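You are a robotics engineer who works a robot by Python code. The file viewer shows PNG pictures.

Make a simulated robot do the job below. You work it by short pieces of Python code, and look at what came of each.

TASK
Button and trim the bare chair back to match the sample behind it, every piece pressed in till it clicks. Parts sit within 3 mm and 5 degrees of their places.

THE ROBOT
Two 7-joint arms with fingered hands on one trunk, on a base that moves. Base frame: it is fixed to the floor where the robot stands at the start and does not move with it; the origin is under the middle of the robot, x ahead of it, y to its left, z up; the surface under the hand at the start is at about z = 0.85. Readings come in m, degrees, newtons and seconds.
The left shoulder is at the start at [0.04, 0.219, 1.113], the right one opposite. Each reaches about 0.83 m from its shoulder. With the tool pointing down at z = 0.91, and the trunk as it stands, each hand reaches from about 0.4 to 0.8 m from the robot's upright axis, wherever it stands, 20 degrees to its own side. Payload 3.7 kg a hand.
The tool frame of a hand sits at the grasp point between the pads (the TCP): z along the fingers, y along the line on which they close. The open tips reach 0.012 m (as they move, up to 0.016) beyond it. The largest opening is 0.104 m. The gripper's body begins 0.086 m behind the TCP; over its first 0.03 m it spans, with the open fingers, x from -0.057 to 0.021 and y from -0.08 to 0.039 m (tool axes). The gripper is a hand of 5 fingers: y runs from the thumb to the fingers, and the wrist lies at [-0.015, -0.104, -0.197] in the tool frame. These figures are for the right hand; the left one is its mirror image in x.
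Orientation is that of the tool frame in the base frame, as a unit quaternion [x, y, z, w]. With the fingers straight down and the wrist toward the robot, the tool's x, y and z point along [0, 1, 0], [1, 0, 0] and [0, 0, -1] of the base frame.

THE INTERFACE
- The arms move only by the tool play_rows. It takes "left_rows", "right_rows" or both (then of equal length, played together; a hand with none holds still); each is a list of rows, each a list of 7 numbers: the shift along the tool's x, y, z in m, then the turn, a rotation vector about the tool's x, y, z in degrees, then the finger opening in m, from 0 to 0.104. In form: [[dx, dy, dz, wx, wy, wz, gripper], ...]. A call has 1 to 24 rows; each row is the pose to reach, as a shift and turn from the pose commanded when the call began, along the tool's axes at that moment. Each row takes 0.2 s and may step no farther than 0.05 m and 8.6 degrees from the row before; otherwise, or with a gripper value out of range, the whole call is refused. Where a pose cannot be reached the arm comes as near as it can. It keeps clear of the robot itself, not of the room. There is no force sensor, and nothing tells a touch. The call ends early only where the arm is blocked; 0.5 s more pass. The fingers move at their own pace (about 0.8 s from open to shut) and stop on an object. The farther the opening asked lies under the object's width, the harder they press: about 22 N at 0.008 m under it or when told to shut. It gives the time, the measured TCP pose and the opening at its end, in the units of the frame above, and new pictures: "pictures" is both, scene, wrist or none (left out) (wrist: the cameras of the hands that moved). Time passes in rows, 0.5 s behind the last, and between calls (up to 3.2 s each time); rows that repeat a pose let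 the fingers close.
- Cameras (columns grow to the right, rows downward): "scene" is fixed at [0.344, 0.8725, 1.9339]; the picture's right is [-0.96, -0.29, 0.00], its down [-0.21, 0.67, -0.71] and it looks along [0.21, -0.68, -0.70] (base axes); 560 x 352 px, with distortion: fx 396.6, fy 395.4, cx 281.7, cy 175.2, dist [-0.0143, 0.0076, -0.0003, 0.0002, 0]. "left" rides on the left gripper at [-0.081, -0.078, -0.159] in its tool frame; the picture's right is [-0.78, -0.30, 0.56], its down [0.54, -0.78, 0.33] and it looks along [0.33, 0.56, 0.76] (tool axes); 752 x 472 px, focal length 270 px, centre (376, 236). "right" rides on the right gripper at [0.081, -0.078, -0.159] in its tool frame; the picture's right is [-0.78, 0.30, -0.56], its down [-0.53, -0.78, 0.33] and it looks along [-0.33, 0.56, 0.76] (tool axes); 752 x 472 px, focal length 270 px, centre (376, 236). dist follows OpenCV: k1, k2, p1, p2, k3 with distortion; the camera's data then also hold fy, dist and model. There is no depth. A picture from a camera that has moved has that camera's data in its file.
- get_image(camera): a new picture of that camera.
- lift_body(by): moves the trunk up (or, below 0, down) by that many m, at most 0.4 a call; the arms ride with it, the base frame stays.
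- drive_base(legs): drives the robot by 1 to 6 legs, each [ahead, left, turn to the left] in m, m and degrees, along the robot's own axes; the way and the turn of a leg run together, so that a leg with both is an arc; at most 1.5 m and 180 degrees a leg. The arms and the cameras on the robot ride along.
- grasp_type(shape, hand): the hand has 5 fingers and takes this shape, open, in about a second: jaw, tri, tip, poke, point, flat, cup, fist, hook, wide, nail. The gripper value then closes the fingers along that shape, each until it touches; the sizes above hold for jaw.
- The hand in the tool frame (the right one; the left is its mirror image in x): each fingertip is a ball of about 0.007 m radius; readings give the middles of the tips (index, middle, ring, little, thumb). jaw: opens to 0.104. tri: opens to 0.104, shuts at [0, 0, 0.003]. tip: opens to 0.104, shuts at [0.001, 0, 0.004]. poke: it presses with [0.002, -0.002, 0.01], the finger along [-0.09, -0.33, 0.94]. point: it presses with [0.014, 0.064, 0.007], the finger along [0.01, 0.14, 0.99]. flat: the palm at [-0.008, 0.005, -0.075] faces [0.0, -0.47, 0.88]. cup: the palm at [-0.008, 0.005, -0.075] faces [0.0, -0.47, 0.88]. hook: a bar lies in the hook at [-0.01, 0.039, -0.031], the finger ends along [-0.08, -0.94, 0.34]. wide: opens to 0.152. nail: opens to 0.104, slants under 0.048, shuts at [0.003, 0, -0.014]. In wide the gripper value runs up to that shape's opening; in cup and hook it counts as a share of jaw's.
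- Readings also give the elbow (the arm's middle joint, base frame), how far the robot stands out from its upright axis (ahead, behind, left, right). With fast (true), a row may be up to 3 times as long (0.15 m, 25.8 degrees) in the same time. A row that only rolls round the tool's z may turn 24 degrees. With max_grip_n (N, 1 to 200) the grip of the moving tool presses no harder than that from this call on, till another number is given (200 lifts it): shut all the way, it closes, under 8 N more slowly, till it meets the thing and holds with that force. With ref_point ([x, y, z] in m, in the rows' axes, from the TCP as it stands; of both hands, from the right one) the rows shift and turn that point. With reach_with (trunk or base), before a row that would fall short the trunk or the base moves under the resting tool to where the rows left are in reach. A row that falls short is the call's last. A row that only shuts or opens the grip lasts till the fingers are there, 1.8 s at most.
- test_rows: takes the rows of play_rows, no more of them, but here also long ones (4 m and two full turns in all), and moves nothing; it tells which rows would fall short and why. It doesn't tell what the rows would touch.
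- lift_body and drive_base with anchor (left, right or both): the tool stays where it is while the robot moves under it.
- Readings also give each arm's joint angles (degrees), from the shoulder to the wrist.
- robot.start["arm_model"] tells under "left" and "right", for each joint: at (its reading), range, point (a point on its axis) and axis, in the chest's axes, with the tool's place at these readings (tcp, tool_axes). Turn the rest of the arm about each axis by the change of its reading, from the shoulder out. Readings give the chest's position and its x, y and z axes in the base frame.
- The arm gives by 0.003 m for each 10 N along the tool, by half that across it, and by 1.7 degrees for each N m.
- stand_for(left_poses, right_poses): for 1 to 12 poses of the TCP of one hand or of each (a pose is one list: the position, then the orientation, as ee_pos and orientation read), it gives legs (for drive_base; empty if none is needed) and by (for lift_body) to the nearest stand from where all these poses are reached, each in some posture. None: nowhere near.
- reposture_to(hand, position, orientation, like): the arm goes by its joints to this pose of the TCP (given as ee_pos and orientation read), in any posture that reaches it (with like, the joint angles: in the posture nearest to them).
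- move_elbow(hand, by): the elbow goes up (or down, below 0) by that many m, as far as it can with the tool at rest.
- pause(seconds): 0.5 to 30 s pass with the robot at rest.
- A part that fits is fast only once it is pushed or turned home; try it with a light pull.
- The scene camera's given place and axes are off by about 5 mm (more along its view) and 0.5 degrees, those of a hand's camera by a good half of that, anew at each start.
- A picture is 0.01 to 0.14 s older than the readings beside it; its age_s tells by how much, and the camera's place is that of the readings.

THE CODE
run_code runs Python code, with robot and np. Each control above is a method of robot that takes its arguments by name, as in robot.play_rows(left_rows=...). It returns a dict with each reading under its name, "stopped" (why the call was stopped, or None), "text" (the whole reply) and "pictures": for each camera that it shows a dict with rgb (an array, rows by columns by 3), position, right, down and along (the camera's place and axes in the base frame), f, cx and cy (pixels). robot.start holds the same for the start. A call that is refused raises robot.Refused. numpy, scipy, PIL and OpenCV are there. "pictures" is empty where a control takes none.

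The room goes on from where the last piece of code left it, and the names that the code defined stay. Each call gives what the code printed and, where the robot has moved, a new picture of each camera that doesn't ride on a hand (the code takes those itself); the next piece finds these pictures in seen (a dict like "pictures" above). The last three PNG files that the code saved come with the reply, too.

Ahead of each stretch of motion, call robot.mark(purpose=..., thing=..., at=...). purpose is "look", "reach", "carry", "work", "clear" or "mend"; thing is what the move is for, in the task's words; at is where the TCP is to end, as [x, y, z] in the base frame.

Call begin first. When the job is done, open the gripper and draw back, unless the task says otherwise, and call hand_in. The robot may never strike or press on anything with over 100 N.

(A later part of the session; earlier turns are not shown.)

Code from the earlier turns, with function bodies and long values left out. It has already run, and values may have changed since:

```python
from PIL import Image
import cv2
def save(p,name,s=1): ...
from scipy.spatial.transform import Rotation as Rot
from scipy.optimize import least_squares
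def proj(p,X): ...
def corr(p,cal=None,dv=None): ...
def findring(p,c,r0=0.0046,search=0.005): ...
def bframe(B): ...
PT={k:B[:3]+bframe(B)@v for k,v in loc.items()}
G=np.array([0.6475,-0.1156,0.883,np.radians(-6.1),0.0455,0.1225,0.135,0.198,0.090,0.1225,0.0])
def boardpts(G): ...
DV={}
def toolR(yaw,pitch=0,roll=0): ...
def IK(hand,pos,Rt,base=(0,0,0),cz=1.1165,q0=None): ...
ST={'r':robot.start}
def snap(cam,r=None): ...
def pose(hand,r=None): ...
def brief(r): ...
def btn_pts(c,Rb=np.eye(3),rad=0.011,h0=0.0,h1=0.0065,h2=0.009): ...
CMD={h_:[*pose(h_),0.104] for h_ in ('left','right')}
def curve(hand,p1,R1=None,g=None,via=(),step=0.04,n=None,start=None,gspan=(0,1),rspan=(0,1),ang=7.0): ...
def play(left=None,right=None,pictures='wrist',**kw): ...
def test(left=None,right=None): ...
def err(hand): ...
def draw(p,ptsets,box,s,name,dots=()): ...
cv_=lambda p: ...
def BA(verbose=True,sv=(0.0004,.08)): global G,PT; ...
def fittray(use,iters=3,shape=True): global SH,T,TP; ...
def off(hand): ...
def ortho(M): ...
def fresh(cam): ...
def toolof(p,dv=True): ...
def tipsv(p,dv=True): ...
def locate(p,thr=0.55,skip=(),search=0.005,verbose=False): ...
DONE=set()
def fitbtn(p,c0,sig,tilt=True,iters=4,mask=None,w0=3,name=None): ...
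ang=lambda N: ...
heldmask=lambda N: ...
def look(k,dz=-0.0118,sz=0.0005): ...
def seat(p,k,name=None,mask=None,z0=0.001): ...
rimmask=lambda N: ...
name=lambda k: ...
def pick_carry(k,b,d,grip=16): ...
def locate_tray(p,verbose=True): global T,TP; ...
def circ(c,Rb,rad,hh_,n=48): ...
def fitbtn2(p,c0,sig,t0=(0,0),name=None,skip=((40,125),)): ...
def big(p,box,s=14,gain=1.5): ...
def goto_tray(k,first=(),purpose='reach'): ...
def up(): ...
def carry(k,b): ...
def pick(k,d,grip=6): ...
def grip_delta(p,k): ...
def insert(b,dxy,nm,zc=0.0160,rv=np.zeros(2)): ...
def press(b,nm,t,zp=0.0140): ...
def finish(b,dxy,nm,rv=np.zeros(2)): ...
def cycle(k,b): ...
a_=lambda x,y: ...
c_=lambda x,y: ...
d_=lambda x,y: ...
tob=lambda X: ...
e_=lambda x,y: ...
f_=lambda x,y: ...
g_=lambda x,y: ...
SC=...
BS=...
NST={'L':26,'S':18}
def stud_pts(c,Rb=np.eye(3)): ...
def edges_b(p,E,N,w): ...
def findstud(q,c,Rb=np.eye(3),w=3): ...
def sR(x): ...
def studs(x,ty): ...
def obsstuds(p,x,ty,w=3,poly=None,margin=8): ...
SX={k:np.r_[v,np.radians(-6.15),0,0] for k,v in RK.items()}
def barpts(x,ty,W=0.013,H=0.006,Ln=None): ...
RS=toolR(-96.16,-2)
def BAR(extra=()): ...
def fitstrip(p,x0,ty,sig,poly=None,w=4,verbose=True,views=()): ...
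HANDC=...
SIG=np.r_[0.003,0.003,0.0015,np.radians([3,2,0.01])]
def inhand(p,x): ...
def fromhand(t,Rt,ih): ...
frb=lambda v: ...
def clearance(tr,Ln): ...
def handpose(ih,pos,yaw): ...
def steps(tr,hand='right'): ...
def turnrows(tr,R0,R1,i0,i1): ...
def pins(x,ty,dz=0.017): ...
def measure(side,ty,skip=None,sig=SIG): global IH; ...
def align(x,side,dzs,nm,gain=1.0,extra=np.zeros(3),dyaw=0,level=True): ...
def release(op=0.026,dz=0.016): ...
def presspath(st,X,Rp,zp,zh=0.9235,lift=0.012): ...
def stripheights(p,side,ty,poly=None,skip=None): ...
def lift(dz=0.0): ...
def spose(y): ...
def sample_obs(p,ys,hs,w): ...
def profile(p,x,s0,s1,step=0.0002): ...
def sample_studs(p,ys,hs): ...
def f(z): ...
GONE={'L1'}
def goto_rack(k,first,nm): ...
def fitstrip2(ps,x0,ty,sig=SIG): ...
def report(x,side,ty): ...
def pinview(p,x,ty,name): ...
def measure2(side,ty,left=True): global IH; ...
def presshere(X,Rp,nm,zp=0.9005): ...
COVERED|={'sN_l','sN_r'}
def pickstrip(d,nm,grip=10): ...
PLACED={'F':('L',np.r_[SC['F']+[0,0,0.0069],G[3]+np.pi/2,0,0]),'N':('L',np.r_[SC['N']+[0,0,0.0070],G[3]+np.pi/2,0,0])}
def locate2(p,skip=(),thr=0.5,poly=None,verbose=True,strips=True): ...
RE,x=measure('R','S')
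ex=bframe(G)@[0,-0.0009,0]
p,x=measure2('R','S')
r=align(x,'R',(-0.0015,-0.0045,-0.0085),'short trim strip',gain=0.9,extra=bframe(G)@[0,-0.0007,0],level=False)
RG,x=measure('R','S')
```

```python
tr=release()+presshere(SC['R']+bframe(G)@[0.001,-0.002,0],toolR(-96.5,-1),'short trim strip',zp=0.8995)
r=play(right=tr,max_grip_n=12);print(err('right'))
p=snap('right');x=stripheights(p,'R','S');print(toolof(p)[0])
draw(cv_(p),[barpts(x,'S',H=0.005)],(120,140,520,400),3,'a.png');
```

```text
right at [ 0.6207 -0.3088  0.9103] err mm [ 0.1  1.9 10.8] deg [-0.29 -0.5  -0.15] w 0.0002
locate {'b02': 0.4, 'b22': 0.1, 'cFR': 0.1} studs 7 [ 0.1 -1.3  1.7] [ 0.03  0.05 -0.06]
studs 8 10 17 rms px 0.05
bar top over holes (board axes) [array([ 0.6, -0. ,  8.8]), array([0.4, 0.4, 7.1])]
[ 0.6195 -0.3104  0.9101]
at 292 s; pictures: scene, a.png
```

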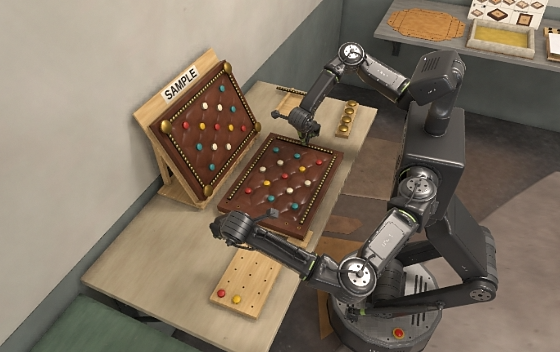

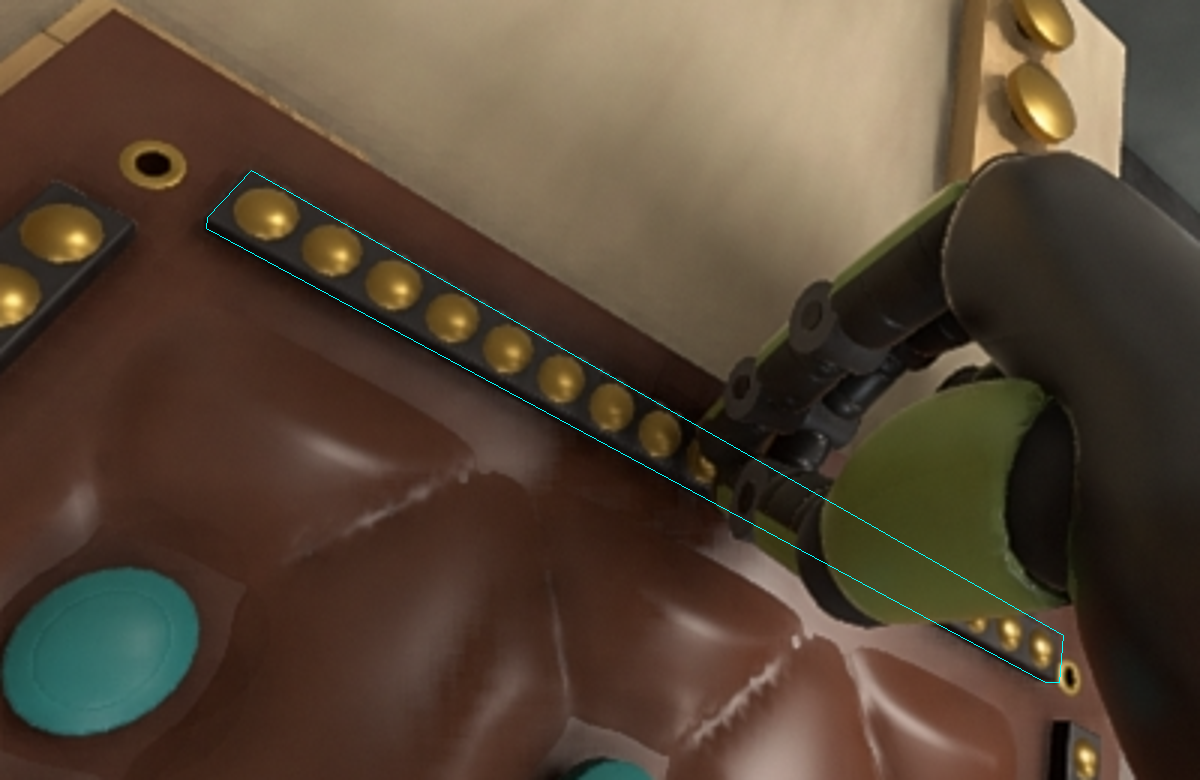

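```python
HANDC=np.array([(752,315),(660,318),(560,248),(478,190),(445,190),(395,210),(365,250),(355,275),(375,284),(392,292),(400,280),(435,260),(435,272),(395,290),(385,312),(352,305),(350,335),(410,352),(445,343),(484,335),(490,360),(506,415),(555,472),(752,472)],np.float32)
q=cv_(p);x0=np.r_[SC['R']+[0,0,0.007],G[3],0,0]
for i in (0,1,10,13,17):
    X=studs(x0,'S')[i];u,dr,e,g=findstud(q,X,sR(x0),2.5);dz=proj(q,X+[0,0,0.001])[0]-proj(q,X)[0];d_=u-proj(q,X)[0]
    print(i,u.round(1),d_.round(2),'per mm up',dz.round(2),'-> dz',round(float(d_@dz/(dz@dz)),2),round(e,2),round(g,1))
x=stripheights(p,'R','S')
draw(q,[stud_pts(c) for c in studs(x0,'S')[:3]]+[stud_pts(c) for c in studs(PLACED['N'][1],'L')[:4]]+[circ(PT['cNR'],np.eye(3),0.006,0)],(430,330,510,420),11,'a.png');
```

```text
0 [466.3 355.8] [ 0.17 -0.42] per mm up [ 0.93 -0.02] -> dz 0.19 0.06 7.9
1 [455.9 350.3] [0.22 0.03] per mm up [ 0.92 -0.04] -> dz 0.23 0.09 3.7
10 [339.5 284.1] [-0.18 -0.39] per mm up [ 0.65 -0.31] -> dz 0.01 0.03 6.9
13 [288.8 256. ] [-0.68 -0.11] per mm up [ 0.48 -0.45] -> dz -0.64 0.06 7.2
17 [208.4 210.9] [-1.34  0.1 ] per mm up [ 0.16 -0.72] -> dz -0.52 0.05 7.6
locate {'b02': 0.5, 'b22': 0.3, 'cNR': 0.1, 'cFR': 0.2} studs 7 [ 0.1 -1.3  1.5] [ 0.01  0.1  -0.05]
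studs 9 0 17 rms px 0.09
bar top over holes (board axes) [array([ 0.5, -0.1,  7.8]), array([0.3, 0.5, 7.4])]
at 292 s; pictures: a.png
```

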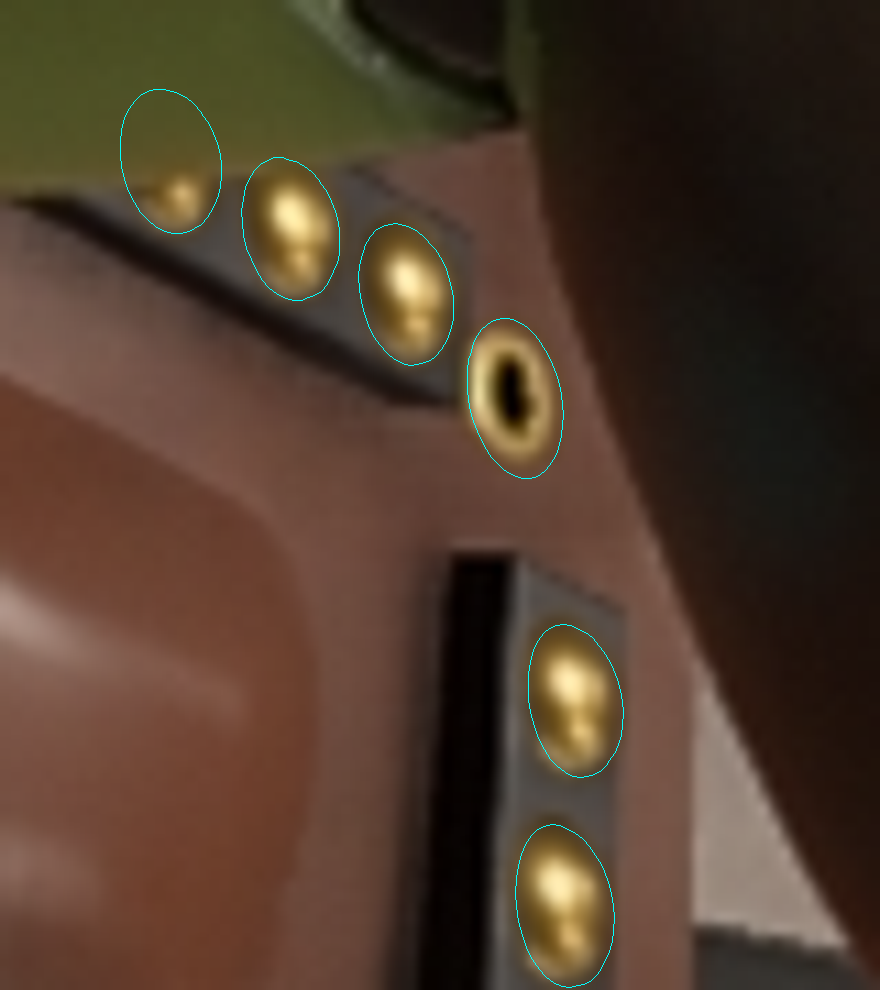

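```python
tr=lift();X=PT['sR_n']+bframe(G)@[0.003,-0.002,0]
tr+=presspath(tr[-1],X,toolR(-96.5,-1),0.9010,lift=0.006)
print(len(tr),steps(tr),test(right=tr).split('\n')[0])
robot.mark(purpose='work',thing='short trim strip',at=[float(X[0]),float(X[1]),0.91])
r=play(right=tr);print(err('right'))
p=snap('right');x=stripheights(p,'R','S');print(toolof(p)[0])
save(p,'r.png',2)
```

```text
9 (np.float64(0.03946354577671223), np.float64(0.0)) every row is in reach
right at [ 0.5303 -0.2984  0.9114] err mm [-2.8  2.3 10.4] deg [-0.52 -0.49  0.08] w 0.0002
locate {'b22': 0.1, 'b42': 0.2} studs 4 [ 1.  -1.8  1. ] [ 0.07  0.02 -0.03]
studs 15 3 17 rms px 0.05
bar top over holes (board axes) [array([ 0. , -0.3,  7.6]), array([-0.1,  0.3,  7.7])]
[ 0.531  -0.3004  0.9104]
at 294 s; pictures: scene, r.png
```

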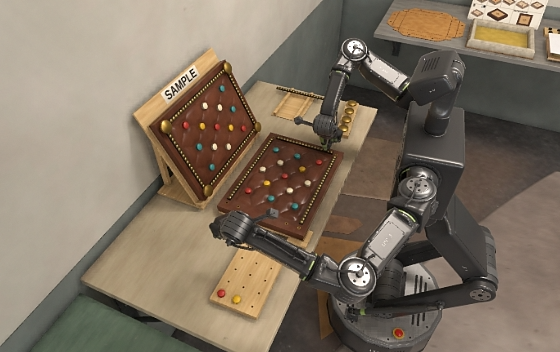

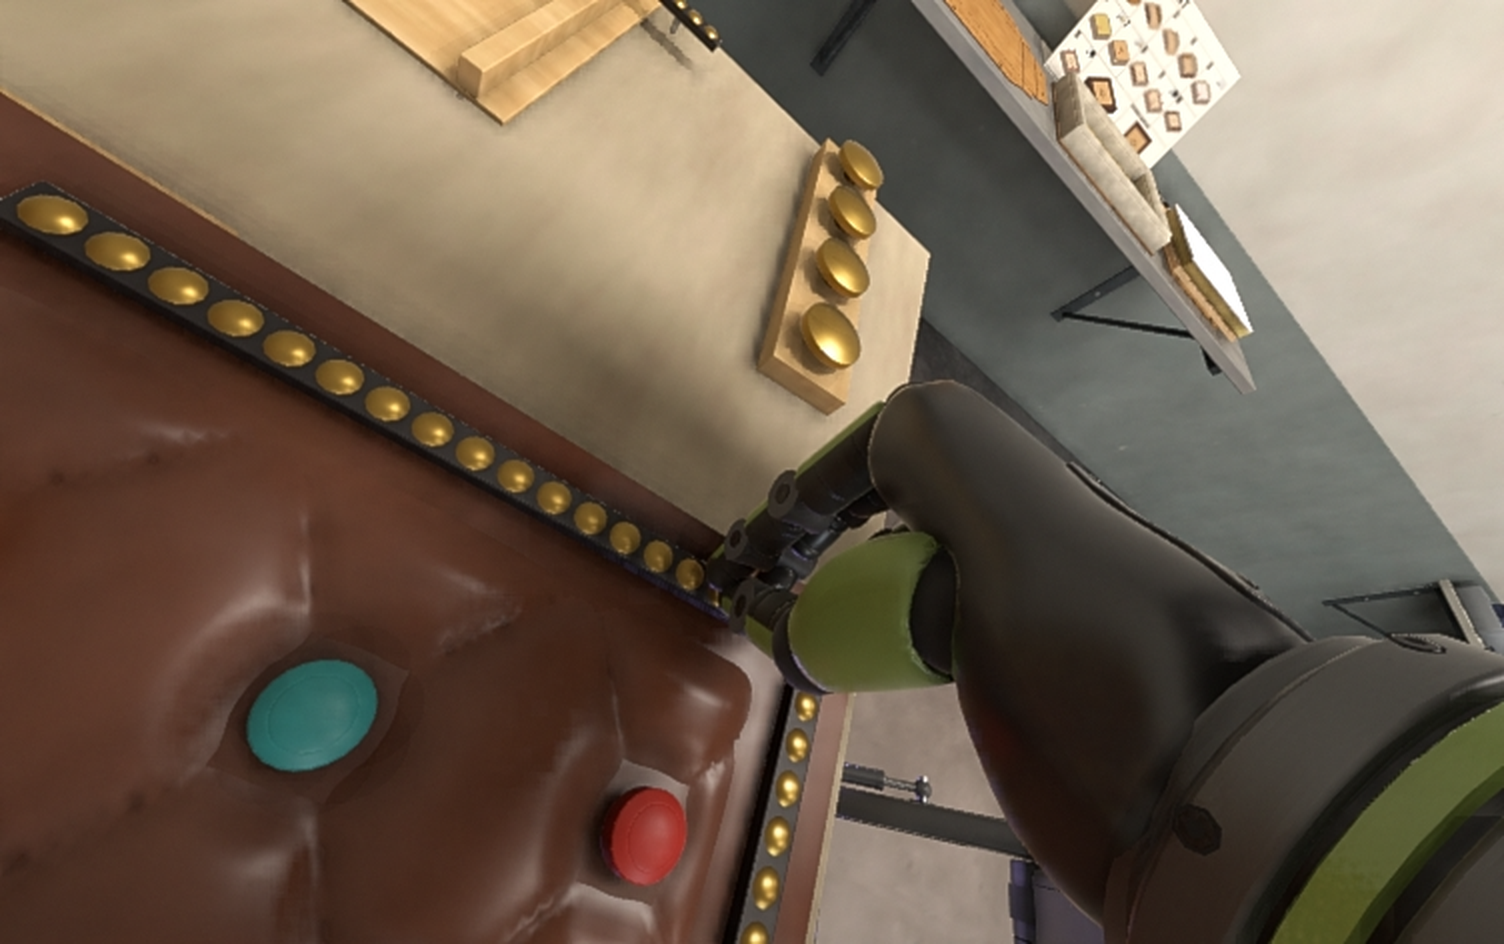

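```python
COVERED|={'sR_n','sR_f'};PR1=p
p,d=goto_rack('S2',lift(),'short trim strip')
if p and np.abs(d).max()<0.004:
    d[2]=np.clip(CMD['right'][0][2]+d[2],0.8785,0.8798)-CMD['right'][0][2]
    r=pickstrip(d+[0,0.0008,0],'short trim strip');p=snap('right');x=fitstrip(p,SX['S2'],'S',SIG);IH=inhand(p,x);print(IH[0]*1000,np.degrees(x[3:]))
save(p,'r.png',2)
q0=ST['r']['right_joint angles']
for base in [(0.16,0.06,0),(0.17,0.08,0),(0.16,0.04,8)]:
    print(base)
    for n_,p_,y_ in [('L',SC['L'],-96.5),('Lup',SC['L']+[0,0,0.06],-96.5),('Ln',PT['sL_n'],-96.5),('B1',BS[0],-60),('B4',BS[3],-70),('cFL',PT['cFL'],-10),('cNL',PT['cNL'],-10),('cFR',PT['cFR'],-40),('cNR',PT['cNR'],-30)]: print('  ',n_,y_,*IK('right',p_+[0,0,0.01],toolR(y_),base,q0=q0))
```

```text
20 (np.float64(0.04031014330766753), np.float64(0.08124756038220879))
studs 9 0 17 rms px 0.11
{'S2': 10} rms 0.42 dv [0.4 1.  0. ] strip moved [0. 0. 0.] -6.22 cmd err [-1.   1.8  0.1] shift [ 0.2 -0.8 -1.1]
gripped 0.0162 [ 0.0084  0.0141  0.0022 -0.0097  0.0125  0.0028 -0.0002 -0.0114  0.0012]
studs 9 0 17 rms px 0.1
[0.0322 1.0825 1.1256] [-10.4383   0.0539   0.    ]
(0.16, 0.06, 0)
   L -96.5 [  99.  -17. -115.   46.  -80.  110.  -27.] 0.0
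   Lup -96.5 [ 107.  -17. -116.   46.  -74.  114.  -30.] 0.0
   Ln -96.5 [ 107.  -13. -116.   73.  -67.  105.   -6.] 0.0
   B1 -60 [  97.  103. -101.  122. -130.   81.  -97.] 0.0
   B4 -70 [  76.   99.  -84.   82. -120.   62. -117.] 0.0
   cFL -10 [  95.    4. -104.   62. -115.   68. -104.] 0.0
   cNL -10 [ 112.    3. -111.  120. -110.   84.  -51.] 0.0
   cFR -40 [  96.   53. -102.   84. -122.   73. -101.] 0.0
   cNR -30 [  45.   94.  -50.  144. -127.   81.  -94.] 9.7
(0.17, 0.08, 0)
   L -96.5 [ 102.  -12. -117.   56.  -76.  108.  -22.] 0.0
   Lup -96.5 [ 110.  -12. -118.   56.  -70.  111.  -26.] 0.0
   Ln -96.5 [ 109.  -10. -117.   80.  -66.  103.   -4.] 0.0
   B1 -60 [  92.  106.  -97.  120. -130.   77. -100.] 0.1
   B4 -70 [  78.   99.  -86.   78. -118.   60. -121.] 0.0
   cFL -10 [  96.    9. -104.   68. -116.   69. -102.] 0.0
   cNL -10 [ 113.    5. -112.  124. -111.   84.  -49.] 0.0
   cFR -40 [  96.   56. -102.   86. -122.   72. -103.] 0.0
   cNR -30 [  63.  100.  -69.  144. -127.   76.  -98.] 8.9
(0.16, 0.04, 8)
   L -96.5 [ 102.   -9. -119.   55.  -74.  109.  -20.] 0.0
   Lup -96.5 [ 110.   -9. -120.   54.  -68.  112.  -23.] 0.0
   Ln -96.5 [ 109.   -7. -118.   77.  -64.  104.   -1.] 0.0
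   B1 -60 [  96.  116. -100.  129. -132.   83.  -97.] 0.0
   B4 -70 [  97.  114.  -99.   90. -125.   68. -119.] 0.0
   cFL -10 [  97.   13. -106.   70. -116.   71.  -97.] 0.0
   cNL -10 [ 114.    6. -113.  122. -108.   86.  -45.] 0.0
   cFR -40 [ 101.   64. -108.   94. -123.   75.  -96.] 0.0
   cNR -30 [  36.  107.  -45.  144. -118.   72.  -91.] 30.7
at 301 s; pictures: scene, r.png
```

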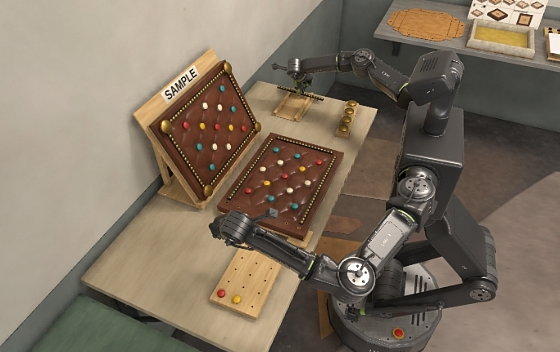

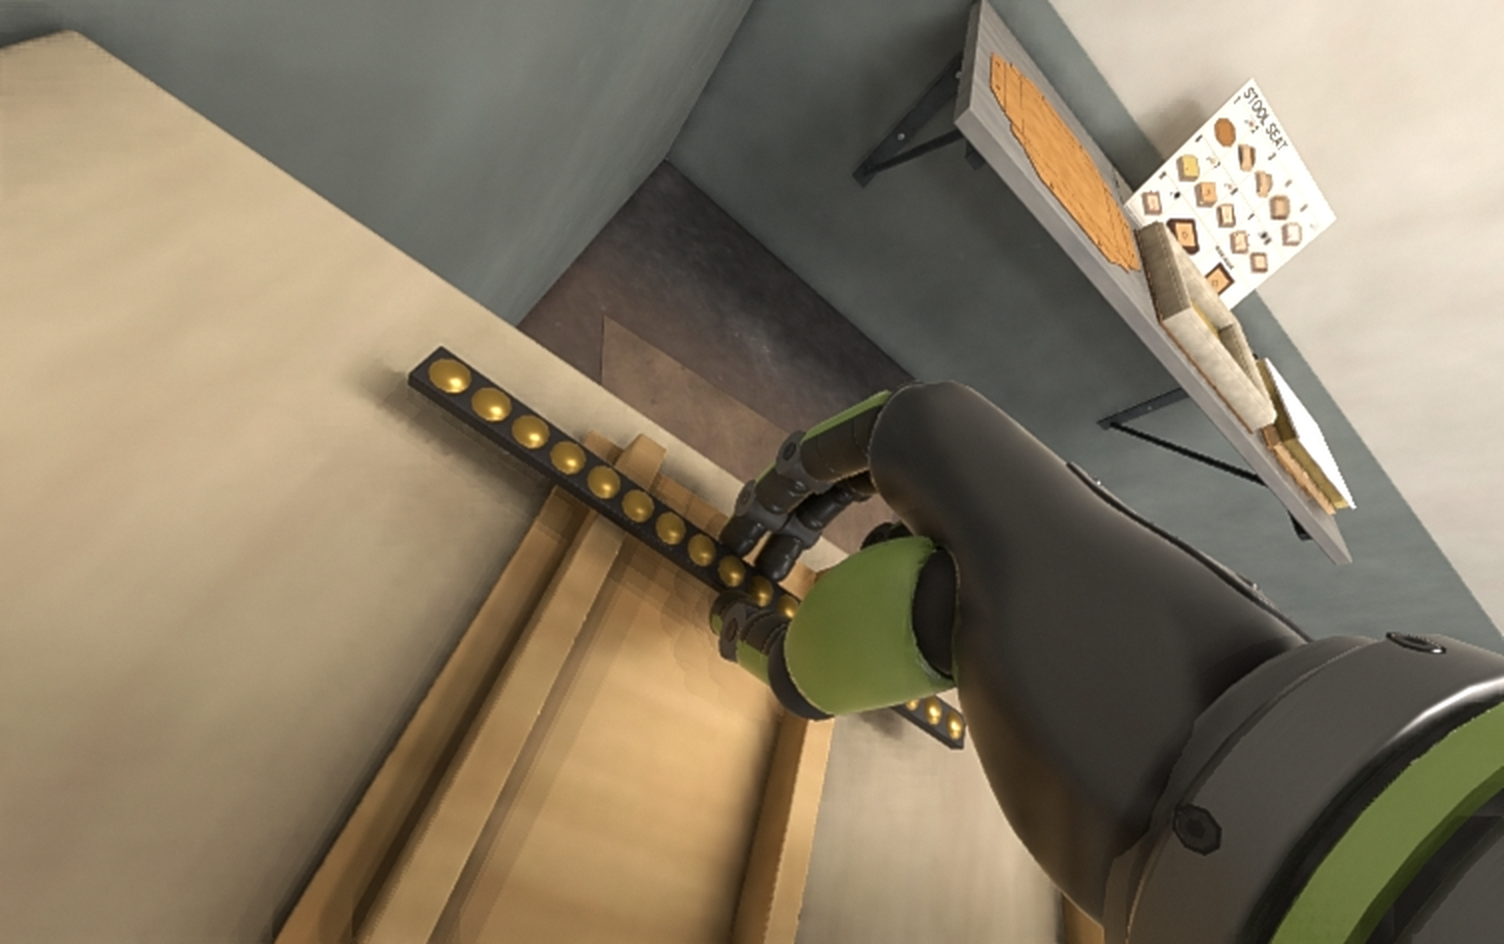

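```python
GONE.add('S2');pg=CMD['right'][0]
tgL,Rg=handpose(IH,SC['L']+[0,0,0.027],G[3])
tg=np.r_[tgL[:2]-[0,0.22],0.955]
tr=[(pg+[0,0,z],RS,0.0) for z in (0.004,0.014,0.030)]
tr+=curve('right',tg,Rg,via=[np.r_[pg[:2]+[-0.05,0.01],0.98],frb([-0.01,-0.28,0.08])],start=tr[-1])
t=test(right=tr[:24]).split('\n')[0];print(len(tr),clearance(tr,0.24),steps(tr),t)
if t.startswith('every') and clearance(tr,0.24)>0.035:
    robot.mark(purpose='carry',thing='short trim strip',at=list(map(float,tgL)))
    r=play(right=tr);print(err('right'),np.array(r['right_fingertips'])[[0,1,4]].ravel(),r['right_joint angles'])
    PA=snap('right');b0=np.array(r['robot x, y, heading']);pl,pr=pose('left'),pose('right')
    r=robot.drive_base(legs=[[0,0.22,0]]);ST['r']=r
    print(brief(r),b0,pose('left')[0]-pl[0],pose('right')[0]-pr[0],np.array(r['right_fingertips'])[[0,1,4]].ravel())
    print([Rot.from_matrix(pose(h_)[1]@o[1].T).as_rotvec(degrees=True).round(2) for h_,o in (('left',pl),('right',pr))])
    PB=snap('right');save(PA,'a.png',2);save(PB,'r.png',2);save(snap('left'),'l.png',2)
```

```text
23 0.05094358675164859 (np.float64(0.039763678583426346), np.float64(0.25799552488216276)) every row is in reach
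right at [ 0.663  -0.138   0.9527] err mm [-0.8  2.  -2.3] deg [-0.49 -0.04 -0.07] w 0.014 [ 0.0084  0.0141  0.0022 -0.0097  0.0125  0.0028 -0.0002 -0.0111  0.002 ] [104.5, -11.6, -109.1, 57.6, -82.5, 115.6, -25.0]
time_s=308.4 | stopped=None | robot x, y, heading=[0.1595, 0.0695, -0.4] | chest position=[0.1625, 0.0709, 1.1239] [ 0.1579 -0.1486  0.    ] [0.0019 0.2155 0.0005] [ 0.0016  0.2157 -0.0012] [ 0.0084  0.0141  0.0022 -0.0097  0.0125  0.0028 -0.0002 -0.0111  0.002 ]
[array([ 0.19, -0.17, -0.26]), array([ 0.23, -0.01, -0.23])]
at 308 s; pictures: scene, a.png, r.png, l.png
```

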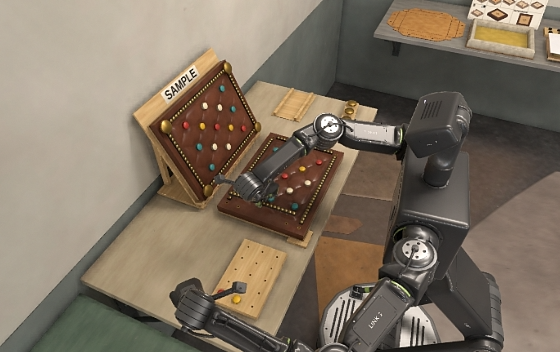

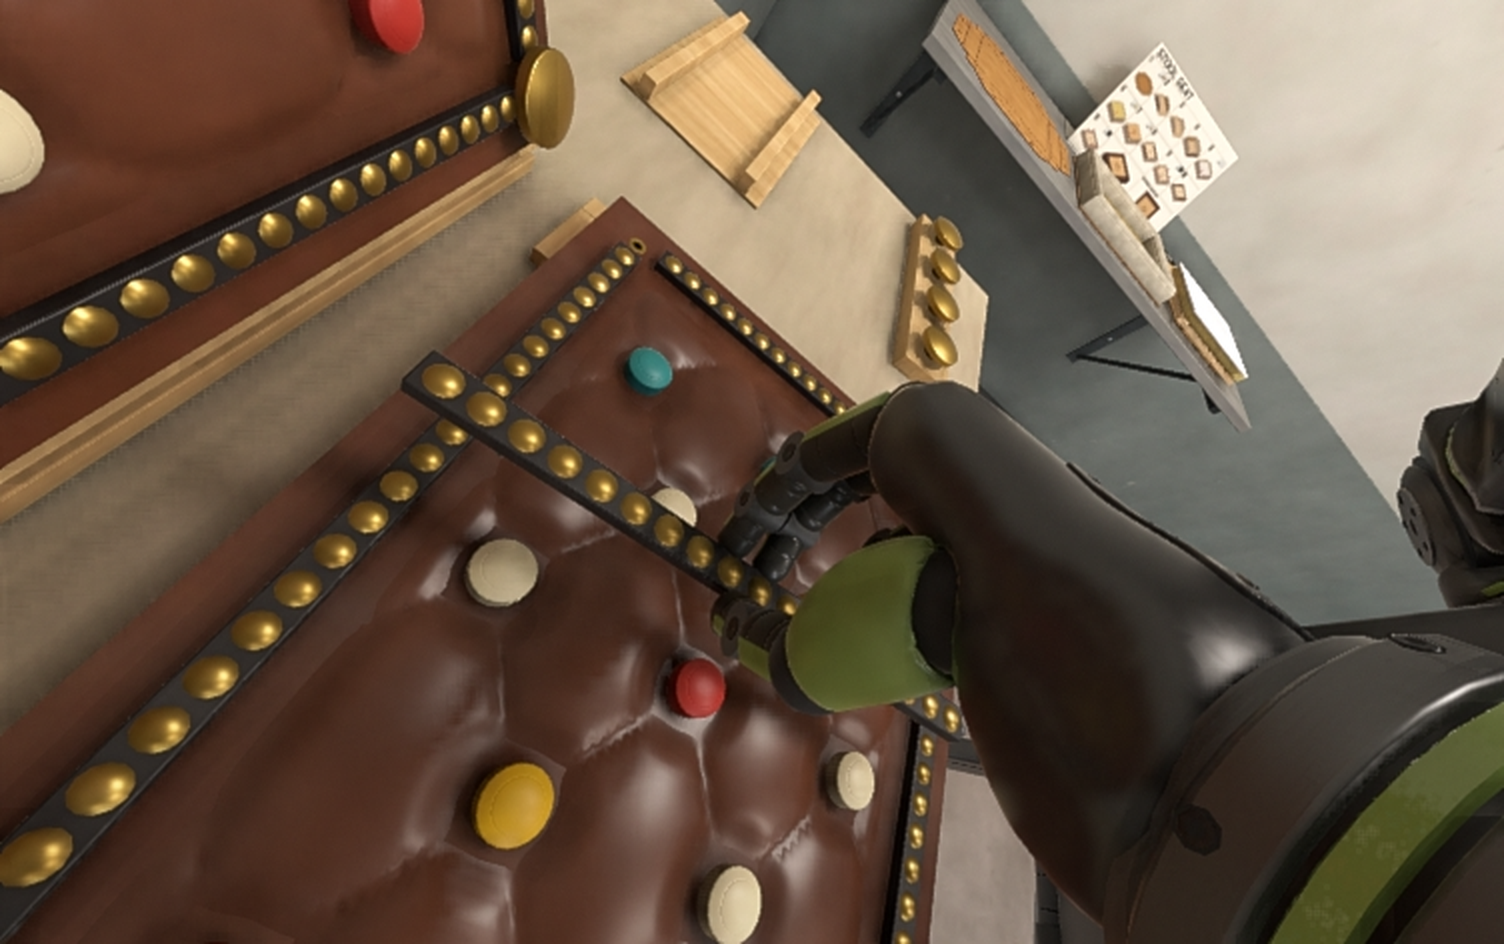

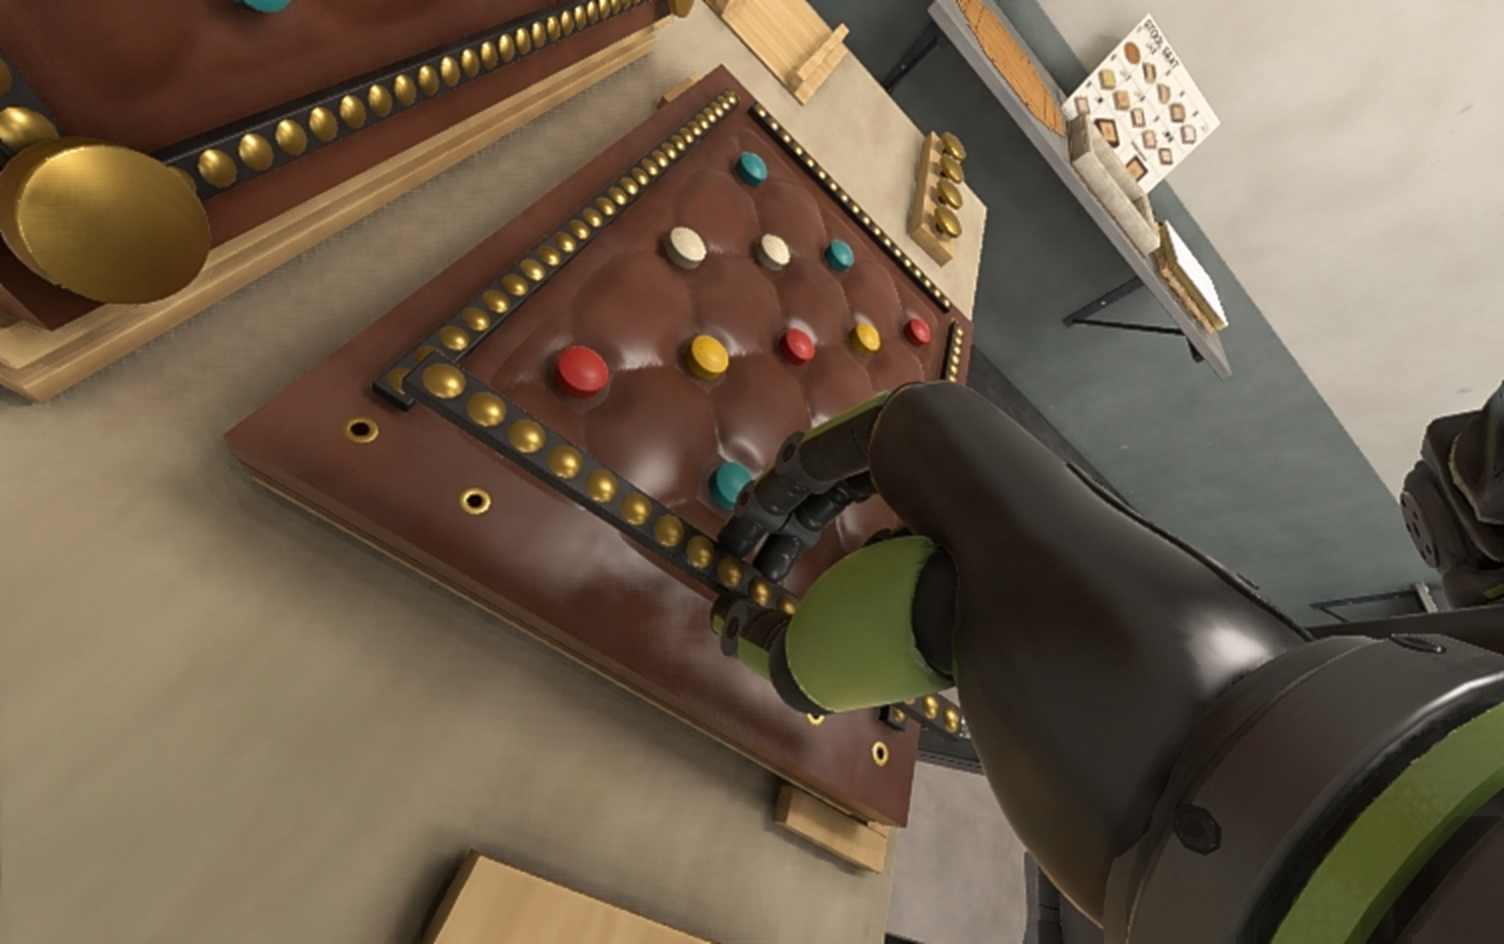

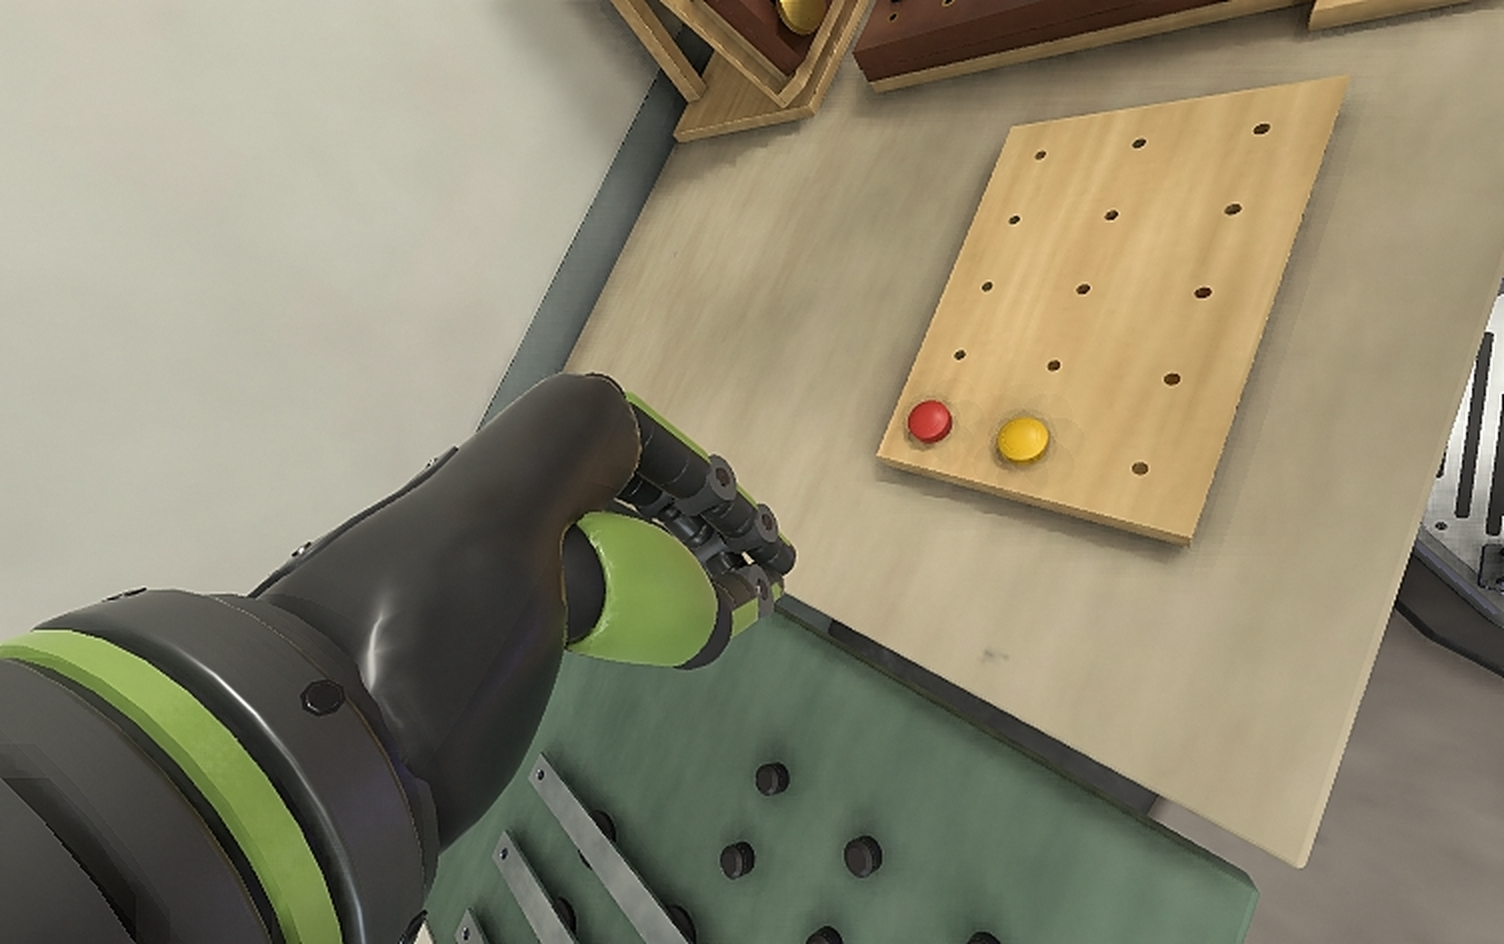

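```python
Rz=Rot.from_euler('z',-0.3,degrees=True).as_matrix()
for h_ in CMD: CMD[h_][0]=CMD[h_][0]+[0.0017,0.2152,0];CMD[h_][1]=Rz@CMD[h_][1]
print(err('left'));print(err('right'))
xR=np.r_[SC['R']+[0,0,0.007],G[3],0,0]
for p in (PA,PB):
    locate2(p,skip=['b11'] if p is PA else [])
    for sd,ty,x0 in (('R','S',xR),('F','L',PLACED['F'][1]),('N','L',PLACED['N'][1])):
        o=obsstuds(p,x0,ty,2.5,HANDC);q=cv_(p);out=[]
        for i,u,_ in o:
            X=studs(x0,ty)[i];dz=proj(q,X+[0,0,0.001])[0]-proj(q,X)[0];out.append((i,round(float((u-proj(q,X)[0])@dz/(dz@dz)),1)))
        print(sd,out)
p,x=measure2('L','S')
```

```text
left at [0.6814 0.4881 0.9896] err mm [ 2.2  1.9 -0.4] deg [ 0.15 -0.06 -0.13] w 0.0002
right at [0.6646 0.0777 0.9515] err mm [-0.9  2.5 -3.5] deg [-0.26 -0.05  0.  ] w 0.014
locate {'b01': 0.2, 'b02': 0.1, 'b41': 0.3, 'cFR': 0.1} studs 26 [ 0.6 -1.7  1.2] [-0.03  0.1  -0.05]
R [(9, -0.6), (10, -0.7), (11, -0.7), (12, -0.8), (13, -0.8), (14, -0.8), (15, -0.9), (16, -1.0), (17, -0.9)]
F [(0, -0.4), (1, -0.2), (2, -0.2), (3, -0.3), (4, -0.2), (5, -0.2), (6, -0.1), (7, -0.0), (8, 0.4), (10, -1.5), (11, -0.0), (12, 0.0), (13, -0.4), (14, -0.0), (15, -0.4), (16, -0.3), (17, 0.0), (18, 0.6), (19, 0.8), (20, 0.7)]
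N [(9, 0.2), (10, -0.4), (11, -0.3), (12, -0.3), (13, -0.2), (14, -0.3), (15, -0.2)]
locate {'b00': 0.3, 'b01': 0.2, 'b02': 0.4, 'b10': 0.2, 'b11': 0.3, 'b21': 0.2, 'b22': 0.4, 'b31': 0.1, 'b42': 0.2, 'cNL': 0.2, 'cFL': 0.1, 'sL_f': 0.3} studs 21 [ 0.  -1.8 -0.2] [-0.09  0.03 -0.01]
R [(2, -0.2), (12, -1.0), (13, -0.8), (14, -0.9), (17, -1.1)]
F [(0, 0.1), (3, -0.4), (4, -0.4), (5, -0.3), (6, -0.4), (7, -0.2), (8, -0.5), (9, -0.4), (10, -0.4), (11, -0.4), (12, -0.2), (13, -0.3), (14, -0.2), (15, -0.3), (16, -0.2), (17, -0.2), (18, -0.3), (19, -0.2), (20, -0.2), (21, -0.2), (22, -0.1), (23, -0.2)]
N []
studs 10 0 17 rms px 0.21
in hand [0.  1.  1.5] yaw in hand 2.75
pin tips to holes (board axes) [array([ 0.6, -5.1, 42.8]), array([ 0.4, -1.5, 45.1])]
at 308 s; pictures: none, as the robot has not moved
```

```python
PLACED['R']=('S',np.r_[SC['R']+bframe(G)@[0.0002,0.0003,0.0070],G[3],0,0])
r=align(x,'L',(-0.007,-0.019,-0.030,-0.0355),'short trim strip',level=False)
print(r['right_gripper_width'],np.array(r['right_fingertips'])[[0,1,4]].ravel(),r['right_joint angles'])
RE,x=measure('L','S')
draw(cv_(RE),[barpts(x,'S',H=0.005)],(100,130,550,450),3,'a.png',dots=pins(x,'S')+[PT[k] for k in PT if k not in DONE])
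Image.fromarray(pinview(RE,x,'S',None)).save('b.png')
```

```text
0.014 [ 0.0084  0.0141  0.0022 -0.0097  0.0125  0.0028 -0.0002 -0.0111  0.002 ] [97.7, -14.9, -108.7, 49.8, -88.1, 115.0, -27.2]
locate {'b00': 0.1, 'b01': 0.2, 'b02': 0.2, 'b10': 0.1, 'b11': 0.2, 'b21': 0.2, 'b22': 0.2, 'b31': 0.1, 'b42': 0.2, 'cFL': 0.1} studs 22 [ 0.8 -0.6  1.9] [-0.03  0.02 -0.  ]
studs 10 0 17 rms px 0.23
cmd err [-1.5  2.4 -3.2] in hand [0.1 1.  1.4] ypr [-6.32 -0.74 -0.16]
pin tips to holes (board axes) [array([0.4, 0.7, 6.8]), array([0.2, 1.2, 9.1])]
at 310 s; pictures: scene, a.png, b.png
```

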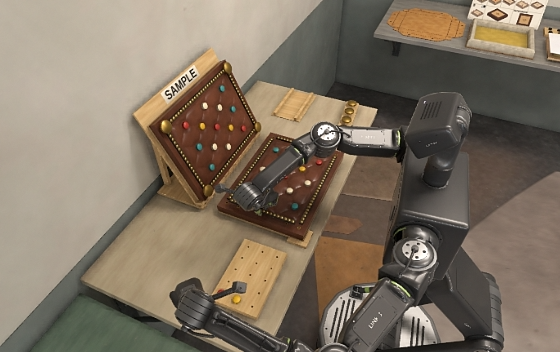

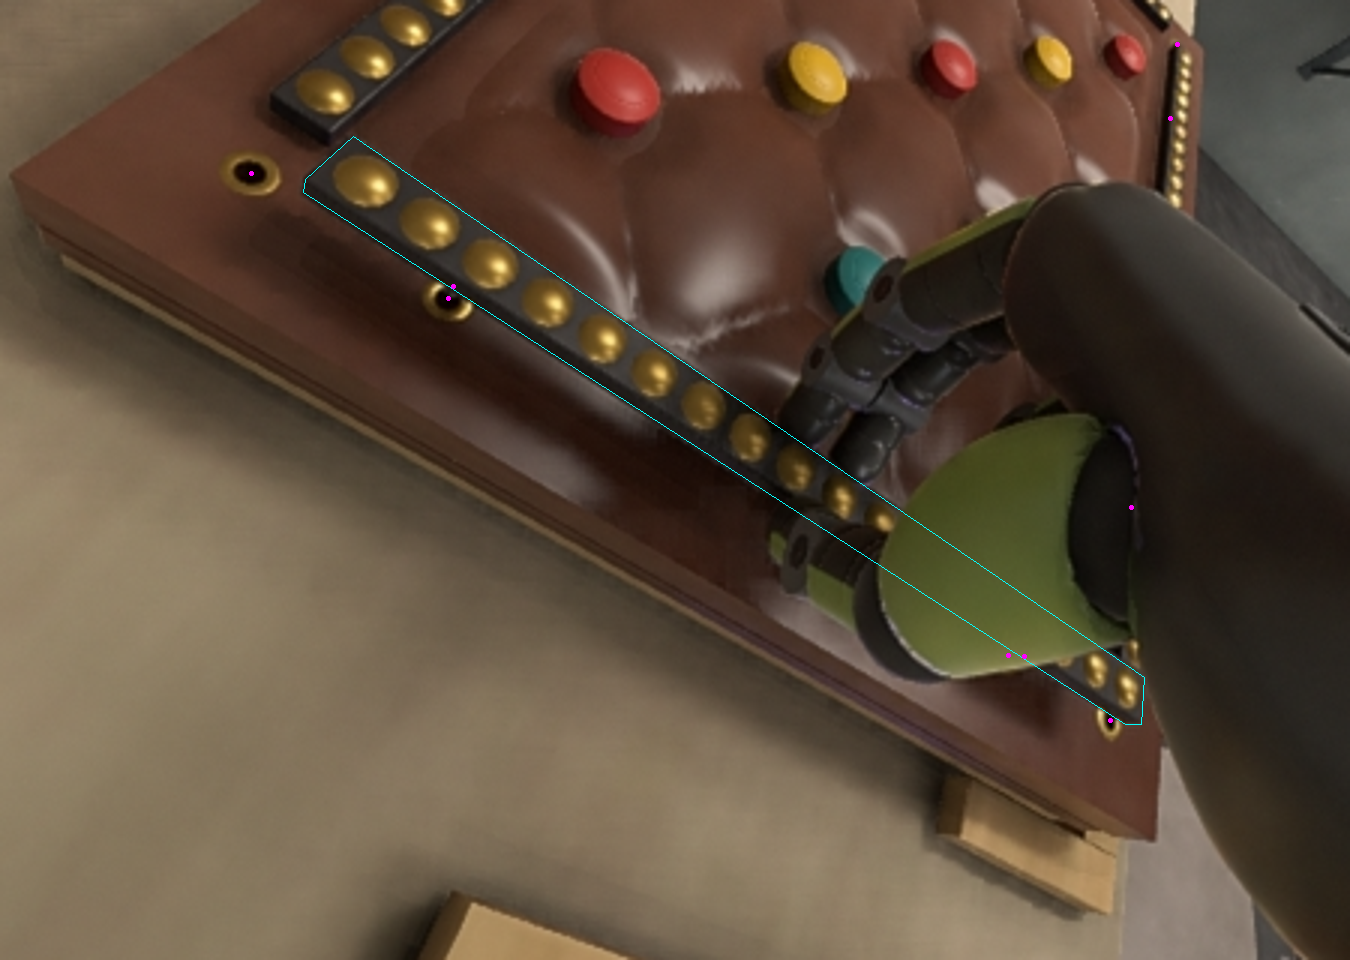

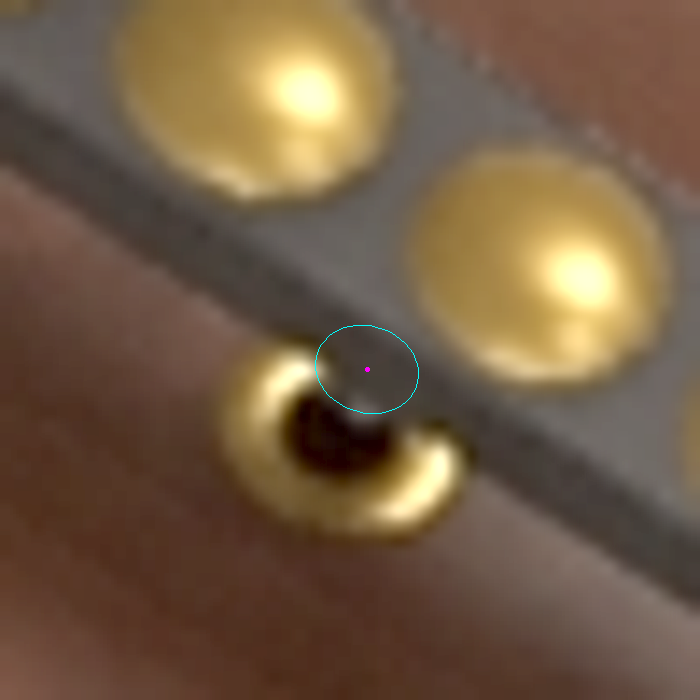

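```python
HANDC0=np.array([(752,315),(660,318),(560,248),(478,190),(445,190),(395,210),(365,250),(355,275),(375,284),(392,292),(400,280),(435,260),(435,272),(395,290),(385,312),(352,305),(350,335),(410,366),(470,385),(500,415),(555,472),(752,472)],np.float32)
x2=fitstrip(RE,x,'S',SIG,poly=HANDC0);report(x2,'L','S')
ex=bframe(G)@[0,-0.0004,0]
r=align((x+x2)/2,'L',(-0.0015,-0.0035),'short trim strip',extra=ex,level=False)
print(r['right_gripper_width'],np.array(r['right_fingertips'])[[0,1,4]].ravel())
RF,x=measure('L','S');x2=fitstrip(RF,x,'S',SIG,poly=HANDC0);report(x2,'L','S')
Image.fromarray(pinview(RF,x,'S',None)).save('b.png')
```

```text
studs 8 8 17 rms px 0.09
pin tips to holes (board axes) [array([0.2, 1.3, 8.9]), array([0. , 1. , 8.7])]
0.0142 [ 0.0084  0.0141  0.0022 -0.0097  0.0125  0.0028 -0.0002 -0.0111  0.002 ]
locate {'b00': 0.0, 'b01': 0.2, 'b02': 0.2, 'b10': 0.1, 'b11': 0.3, 'b21': 0.1, 'b22': 0.3, 'b31': 0.2, 'b42': 0.2, 'cFL': 0.1} studs 25 [ 0.5 -1.1  1.5] [-0.04 -0.04  0.03]
studs 10 0 17 rms px 0.21
cmd err [-1.1  2.3 -3.8] in hand [0.3 1.1 1.4] ypr [-6.99 -0.58 -0.2 ]
pin tips to holes (board axes) [array([0.8, 0.1, 3. ]), array([ 0.6, -1.6,  4.8])]
studs 7 11 17 rms px 0.04
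pin tips to holes (board axes) [array([ 0.8, -0.2,  2.9]), array([ 0.6, -1.7,  4.6])]
at 311 s; pictures: scene, b.png
```

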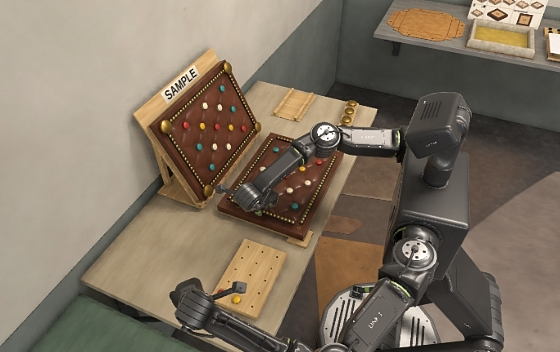

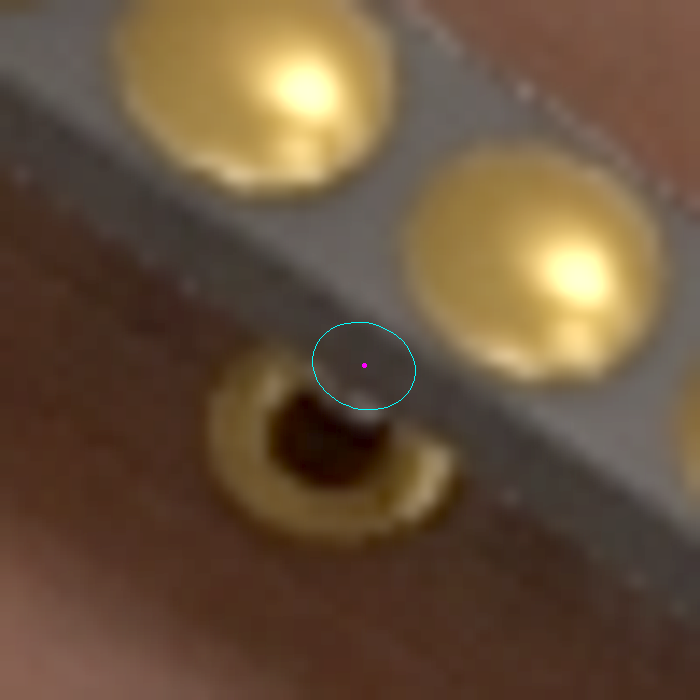

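```python
r=align((x+x2)/2,'L',(0.0,-0.0015,-0.0045,-0.0078),'short trim strip',gain=0.85,extra=ex,level=False)
print(r['right_gripper_width'],np.array(r['right_fingertips'])[[0,1,4]].ravel())
RG,x=measure('L','S');print(toolof(RG)[0])
draw(cv_(RG),[barpts(x,'S',H=0.005)],(120,140,520,400),3,'a.png');
```

```text
0.0142 [ 0.0084  0.0141  0.0022 -0.0097  0.0125  0.0028 -0.0002 -0.0111  0.002 ]
locate {'b00': 0.1, 'b01': 0.4, 'b02': 0.2, 'b10': 0.1, 'b11': 0.3, 'b21': 0.1, 'b22': 0.4, 'b31': 0.4, 'b42': 0.2, 'cNL': 0.2, 'cFL': 0.0} studs 27 [ 0.3 -1.8  1.3] [-0.05 -0.06 -0.06]
studs 10 0 17 rms px 0.2
cmd err [-1.2  2.2 -3.4] in hand [0.2 1.  1.2] ypr [-6.71 -2.95 -0.15]
pin tips to holes (board axes) [array([ 0.9,  0.1, -7.9]), array([ 0.5, -0.7,  1.3])]
[0.6634 0.0797 0.9048]
at 312 s; pictures: scene, a.png
```

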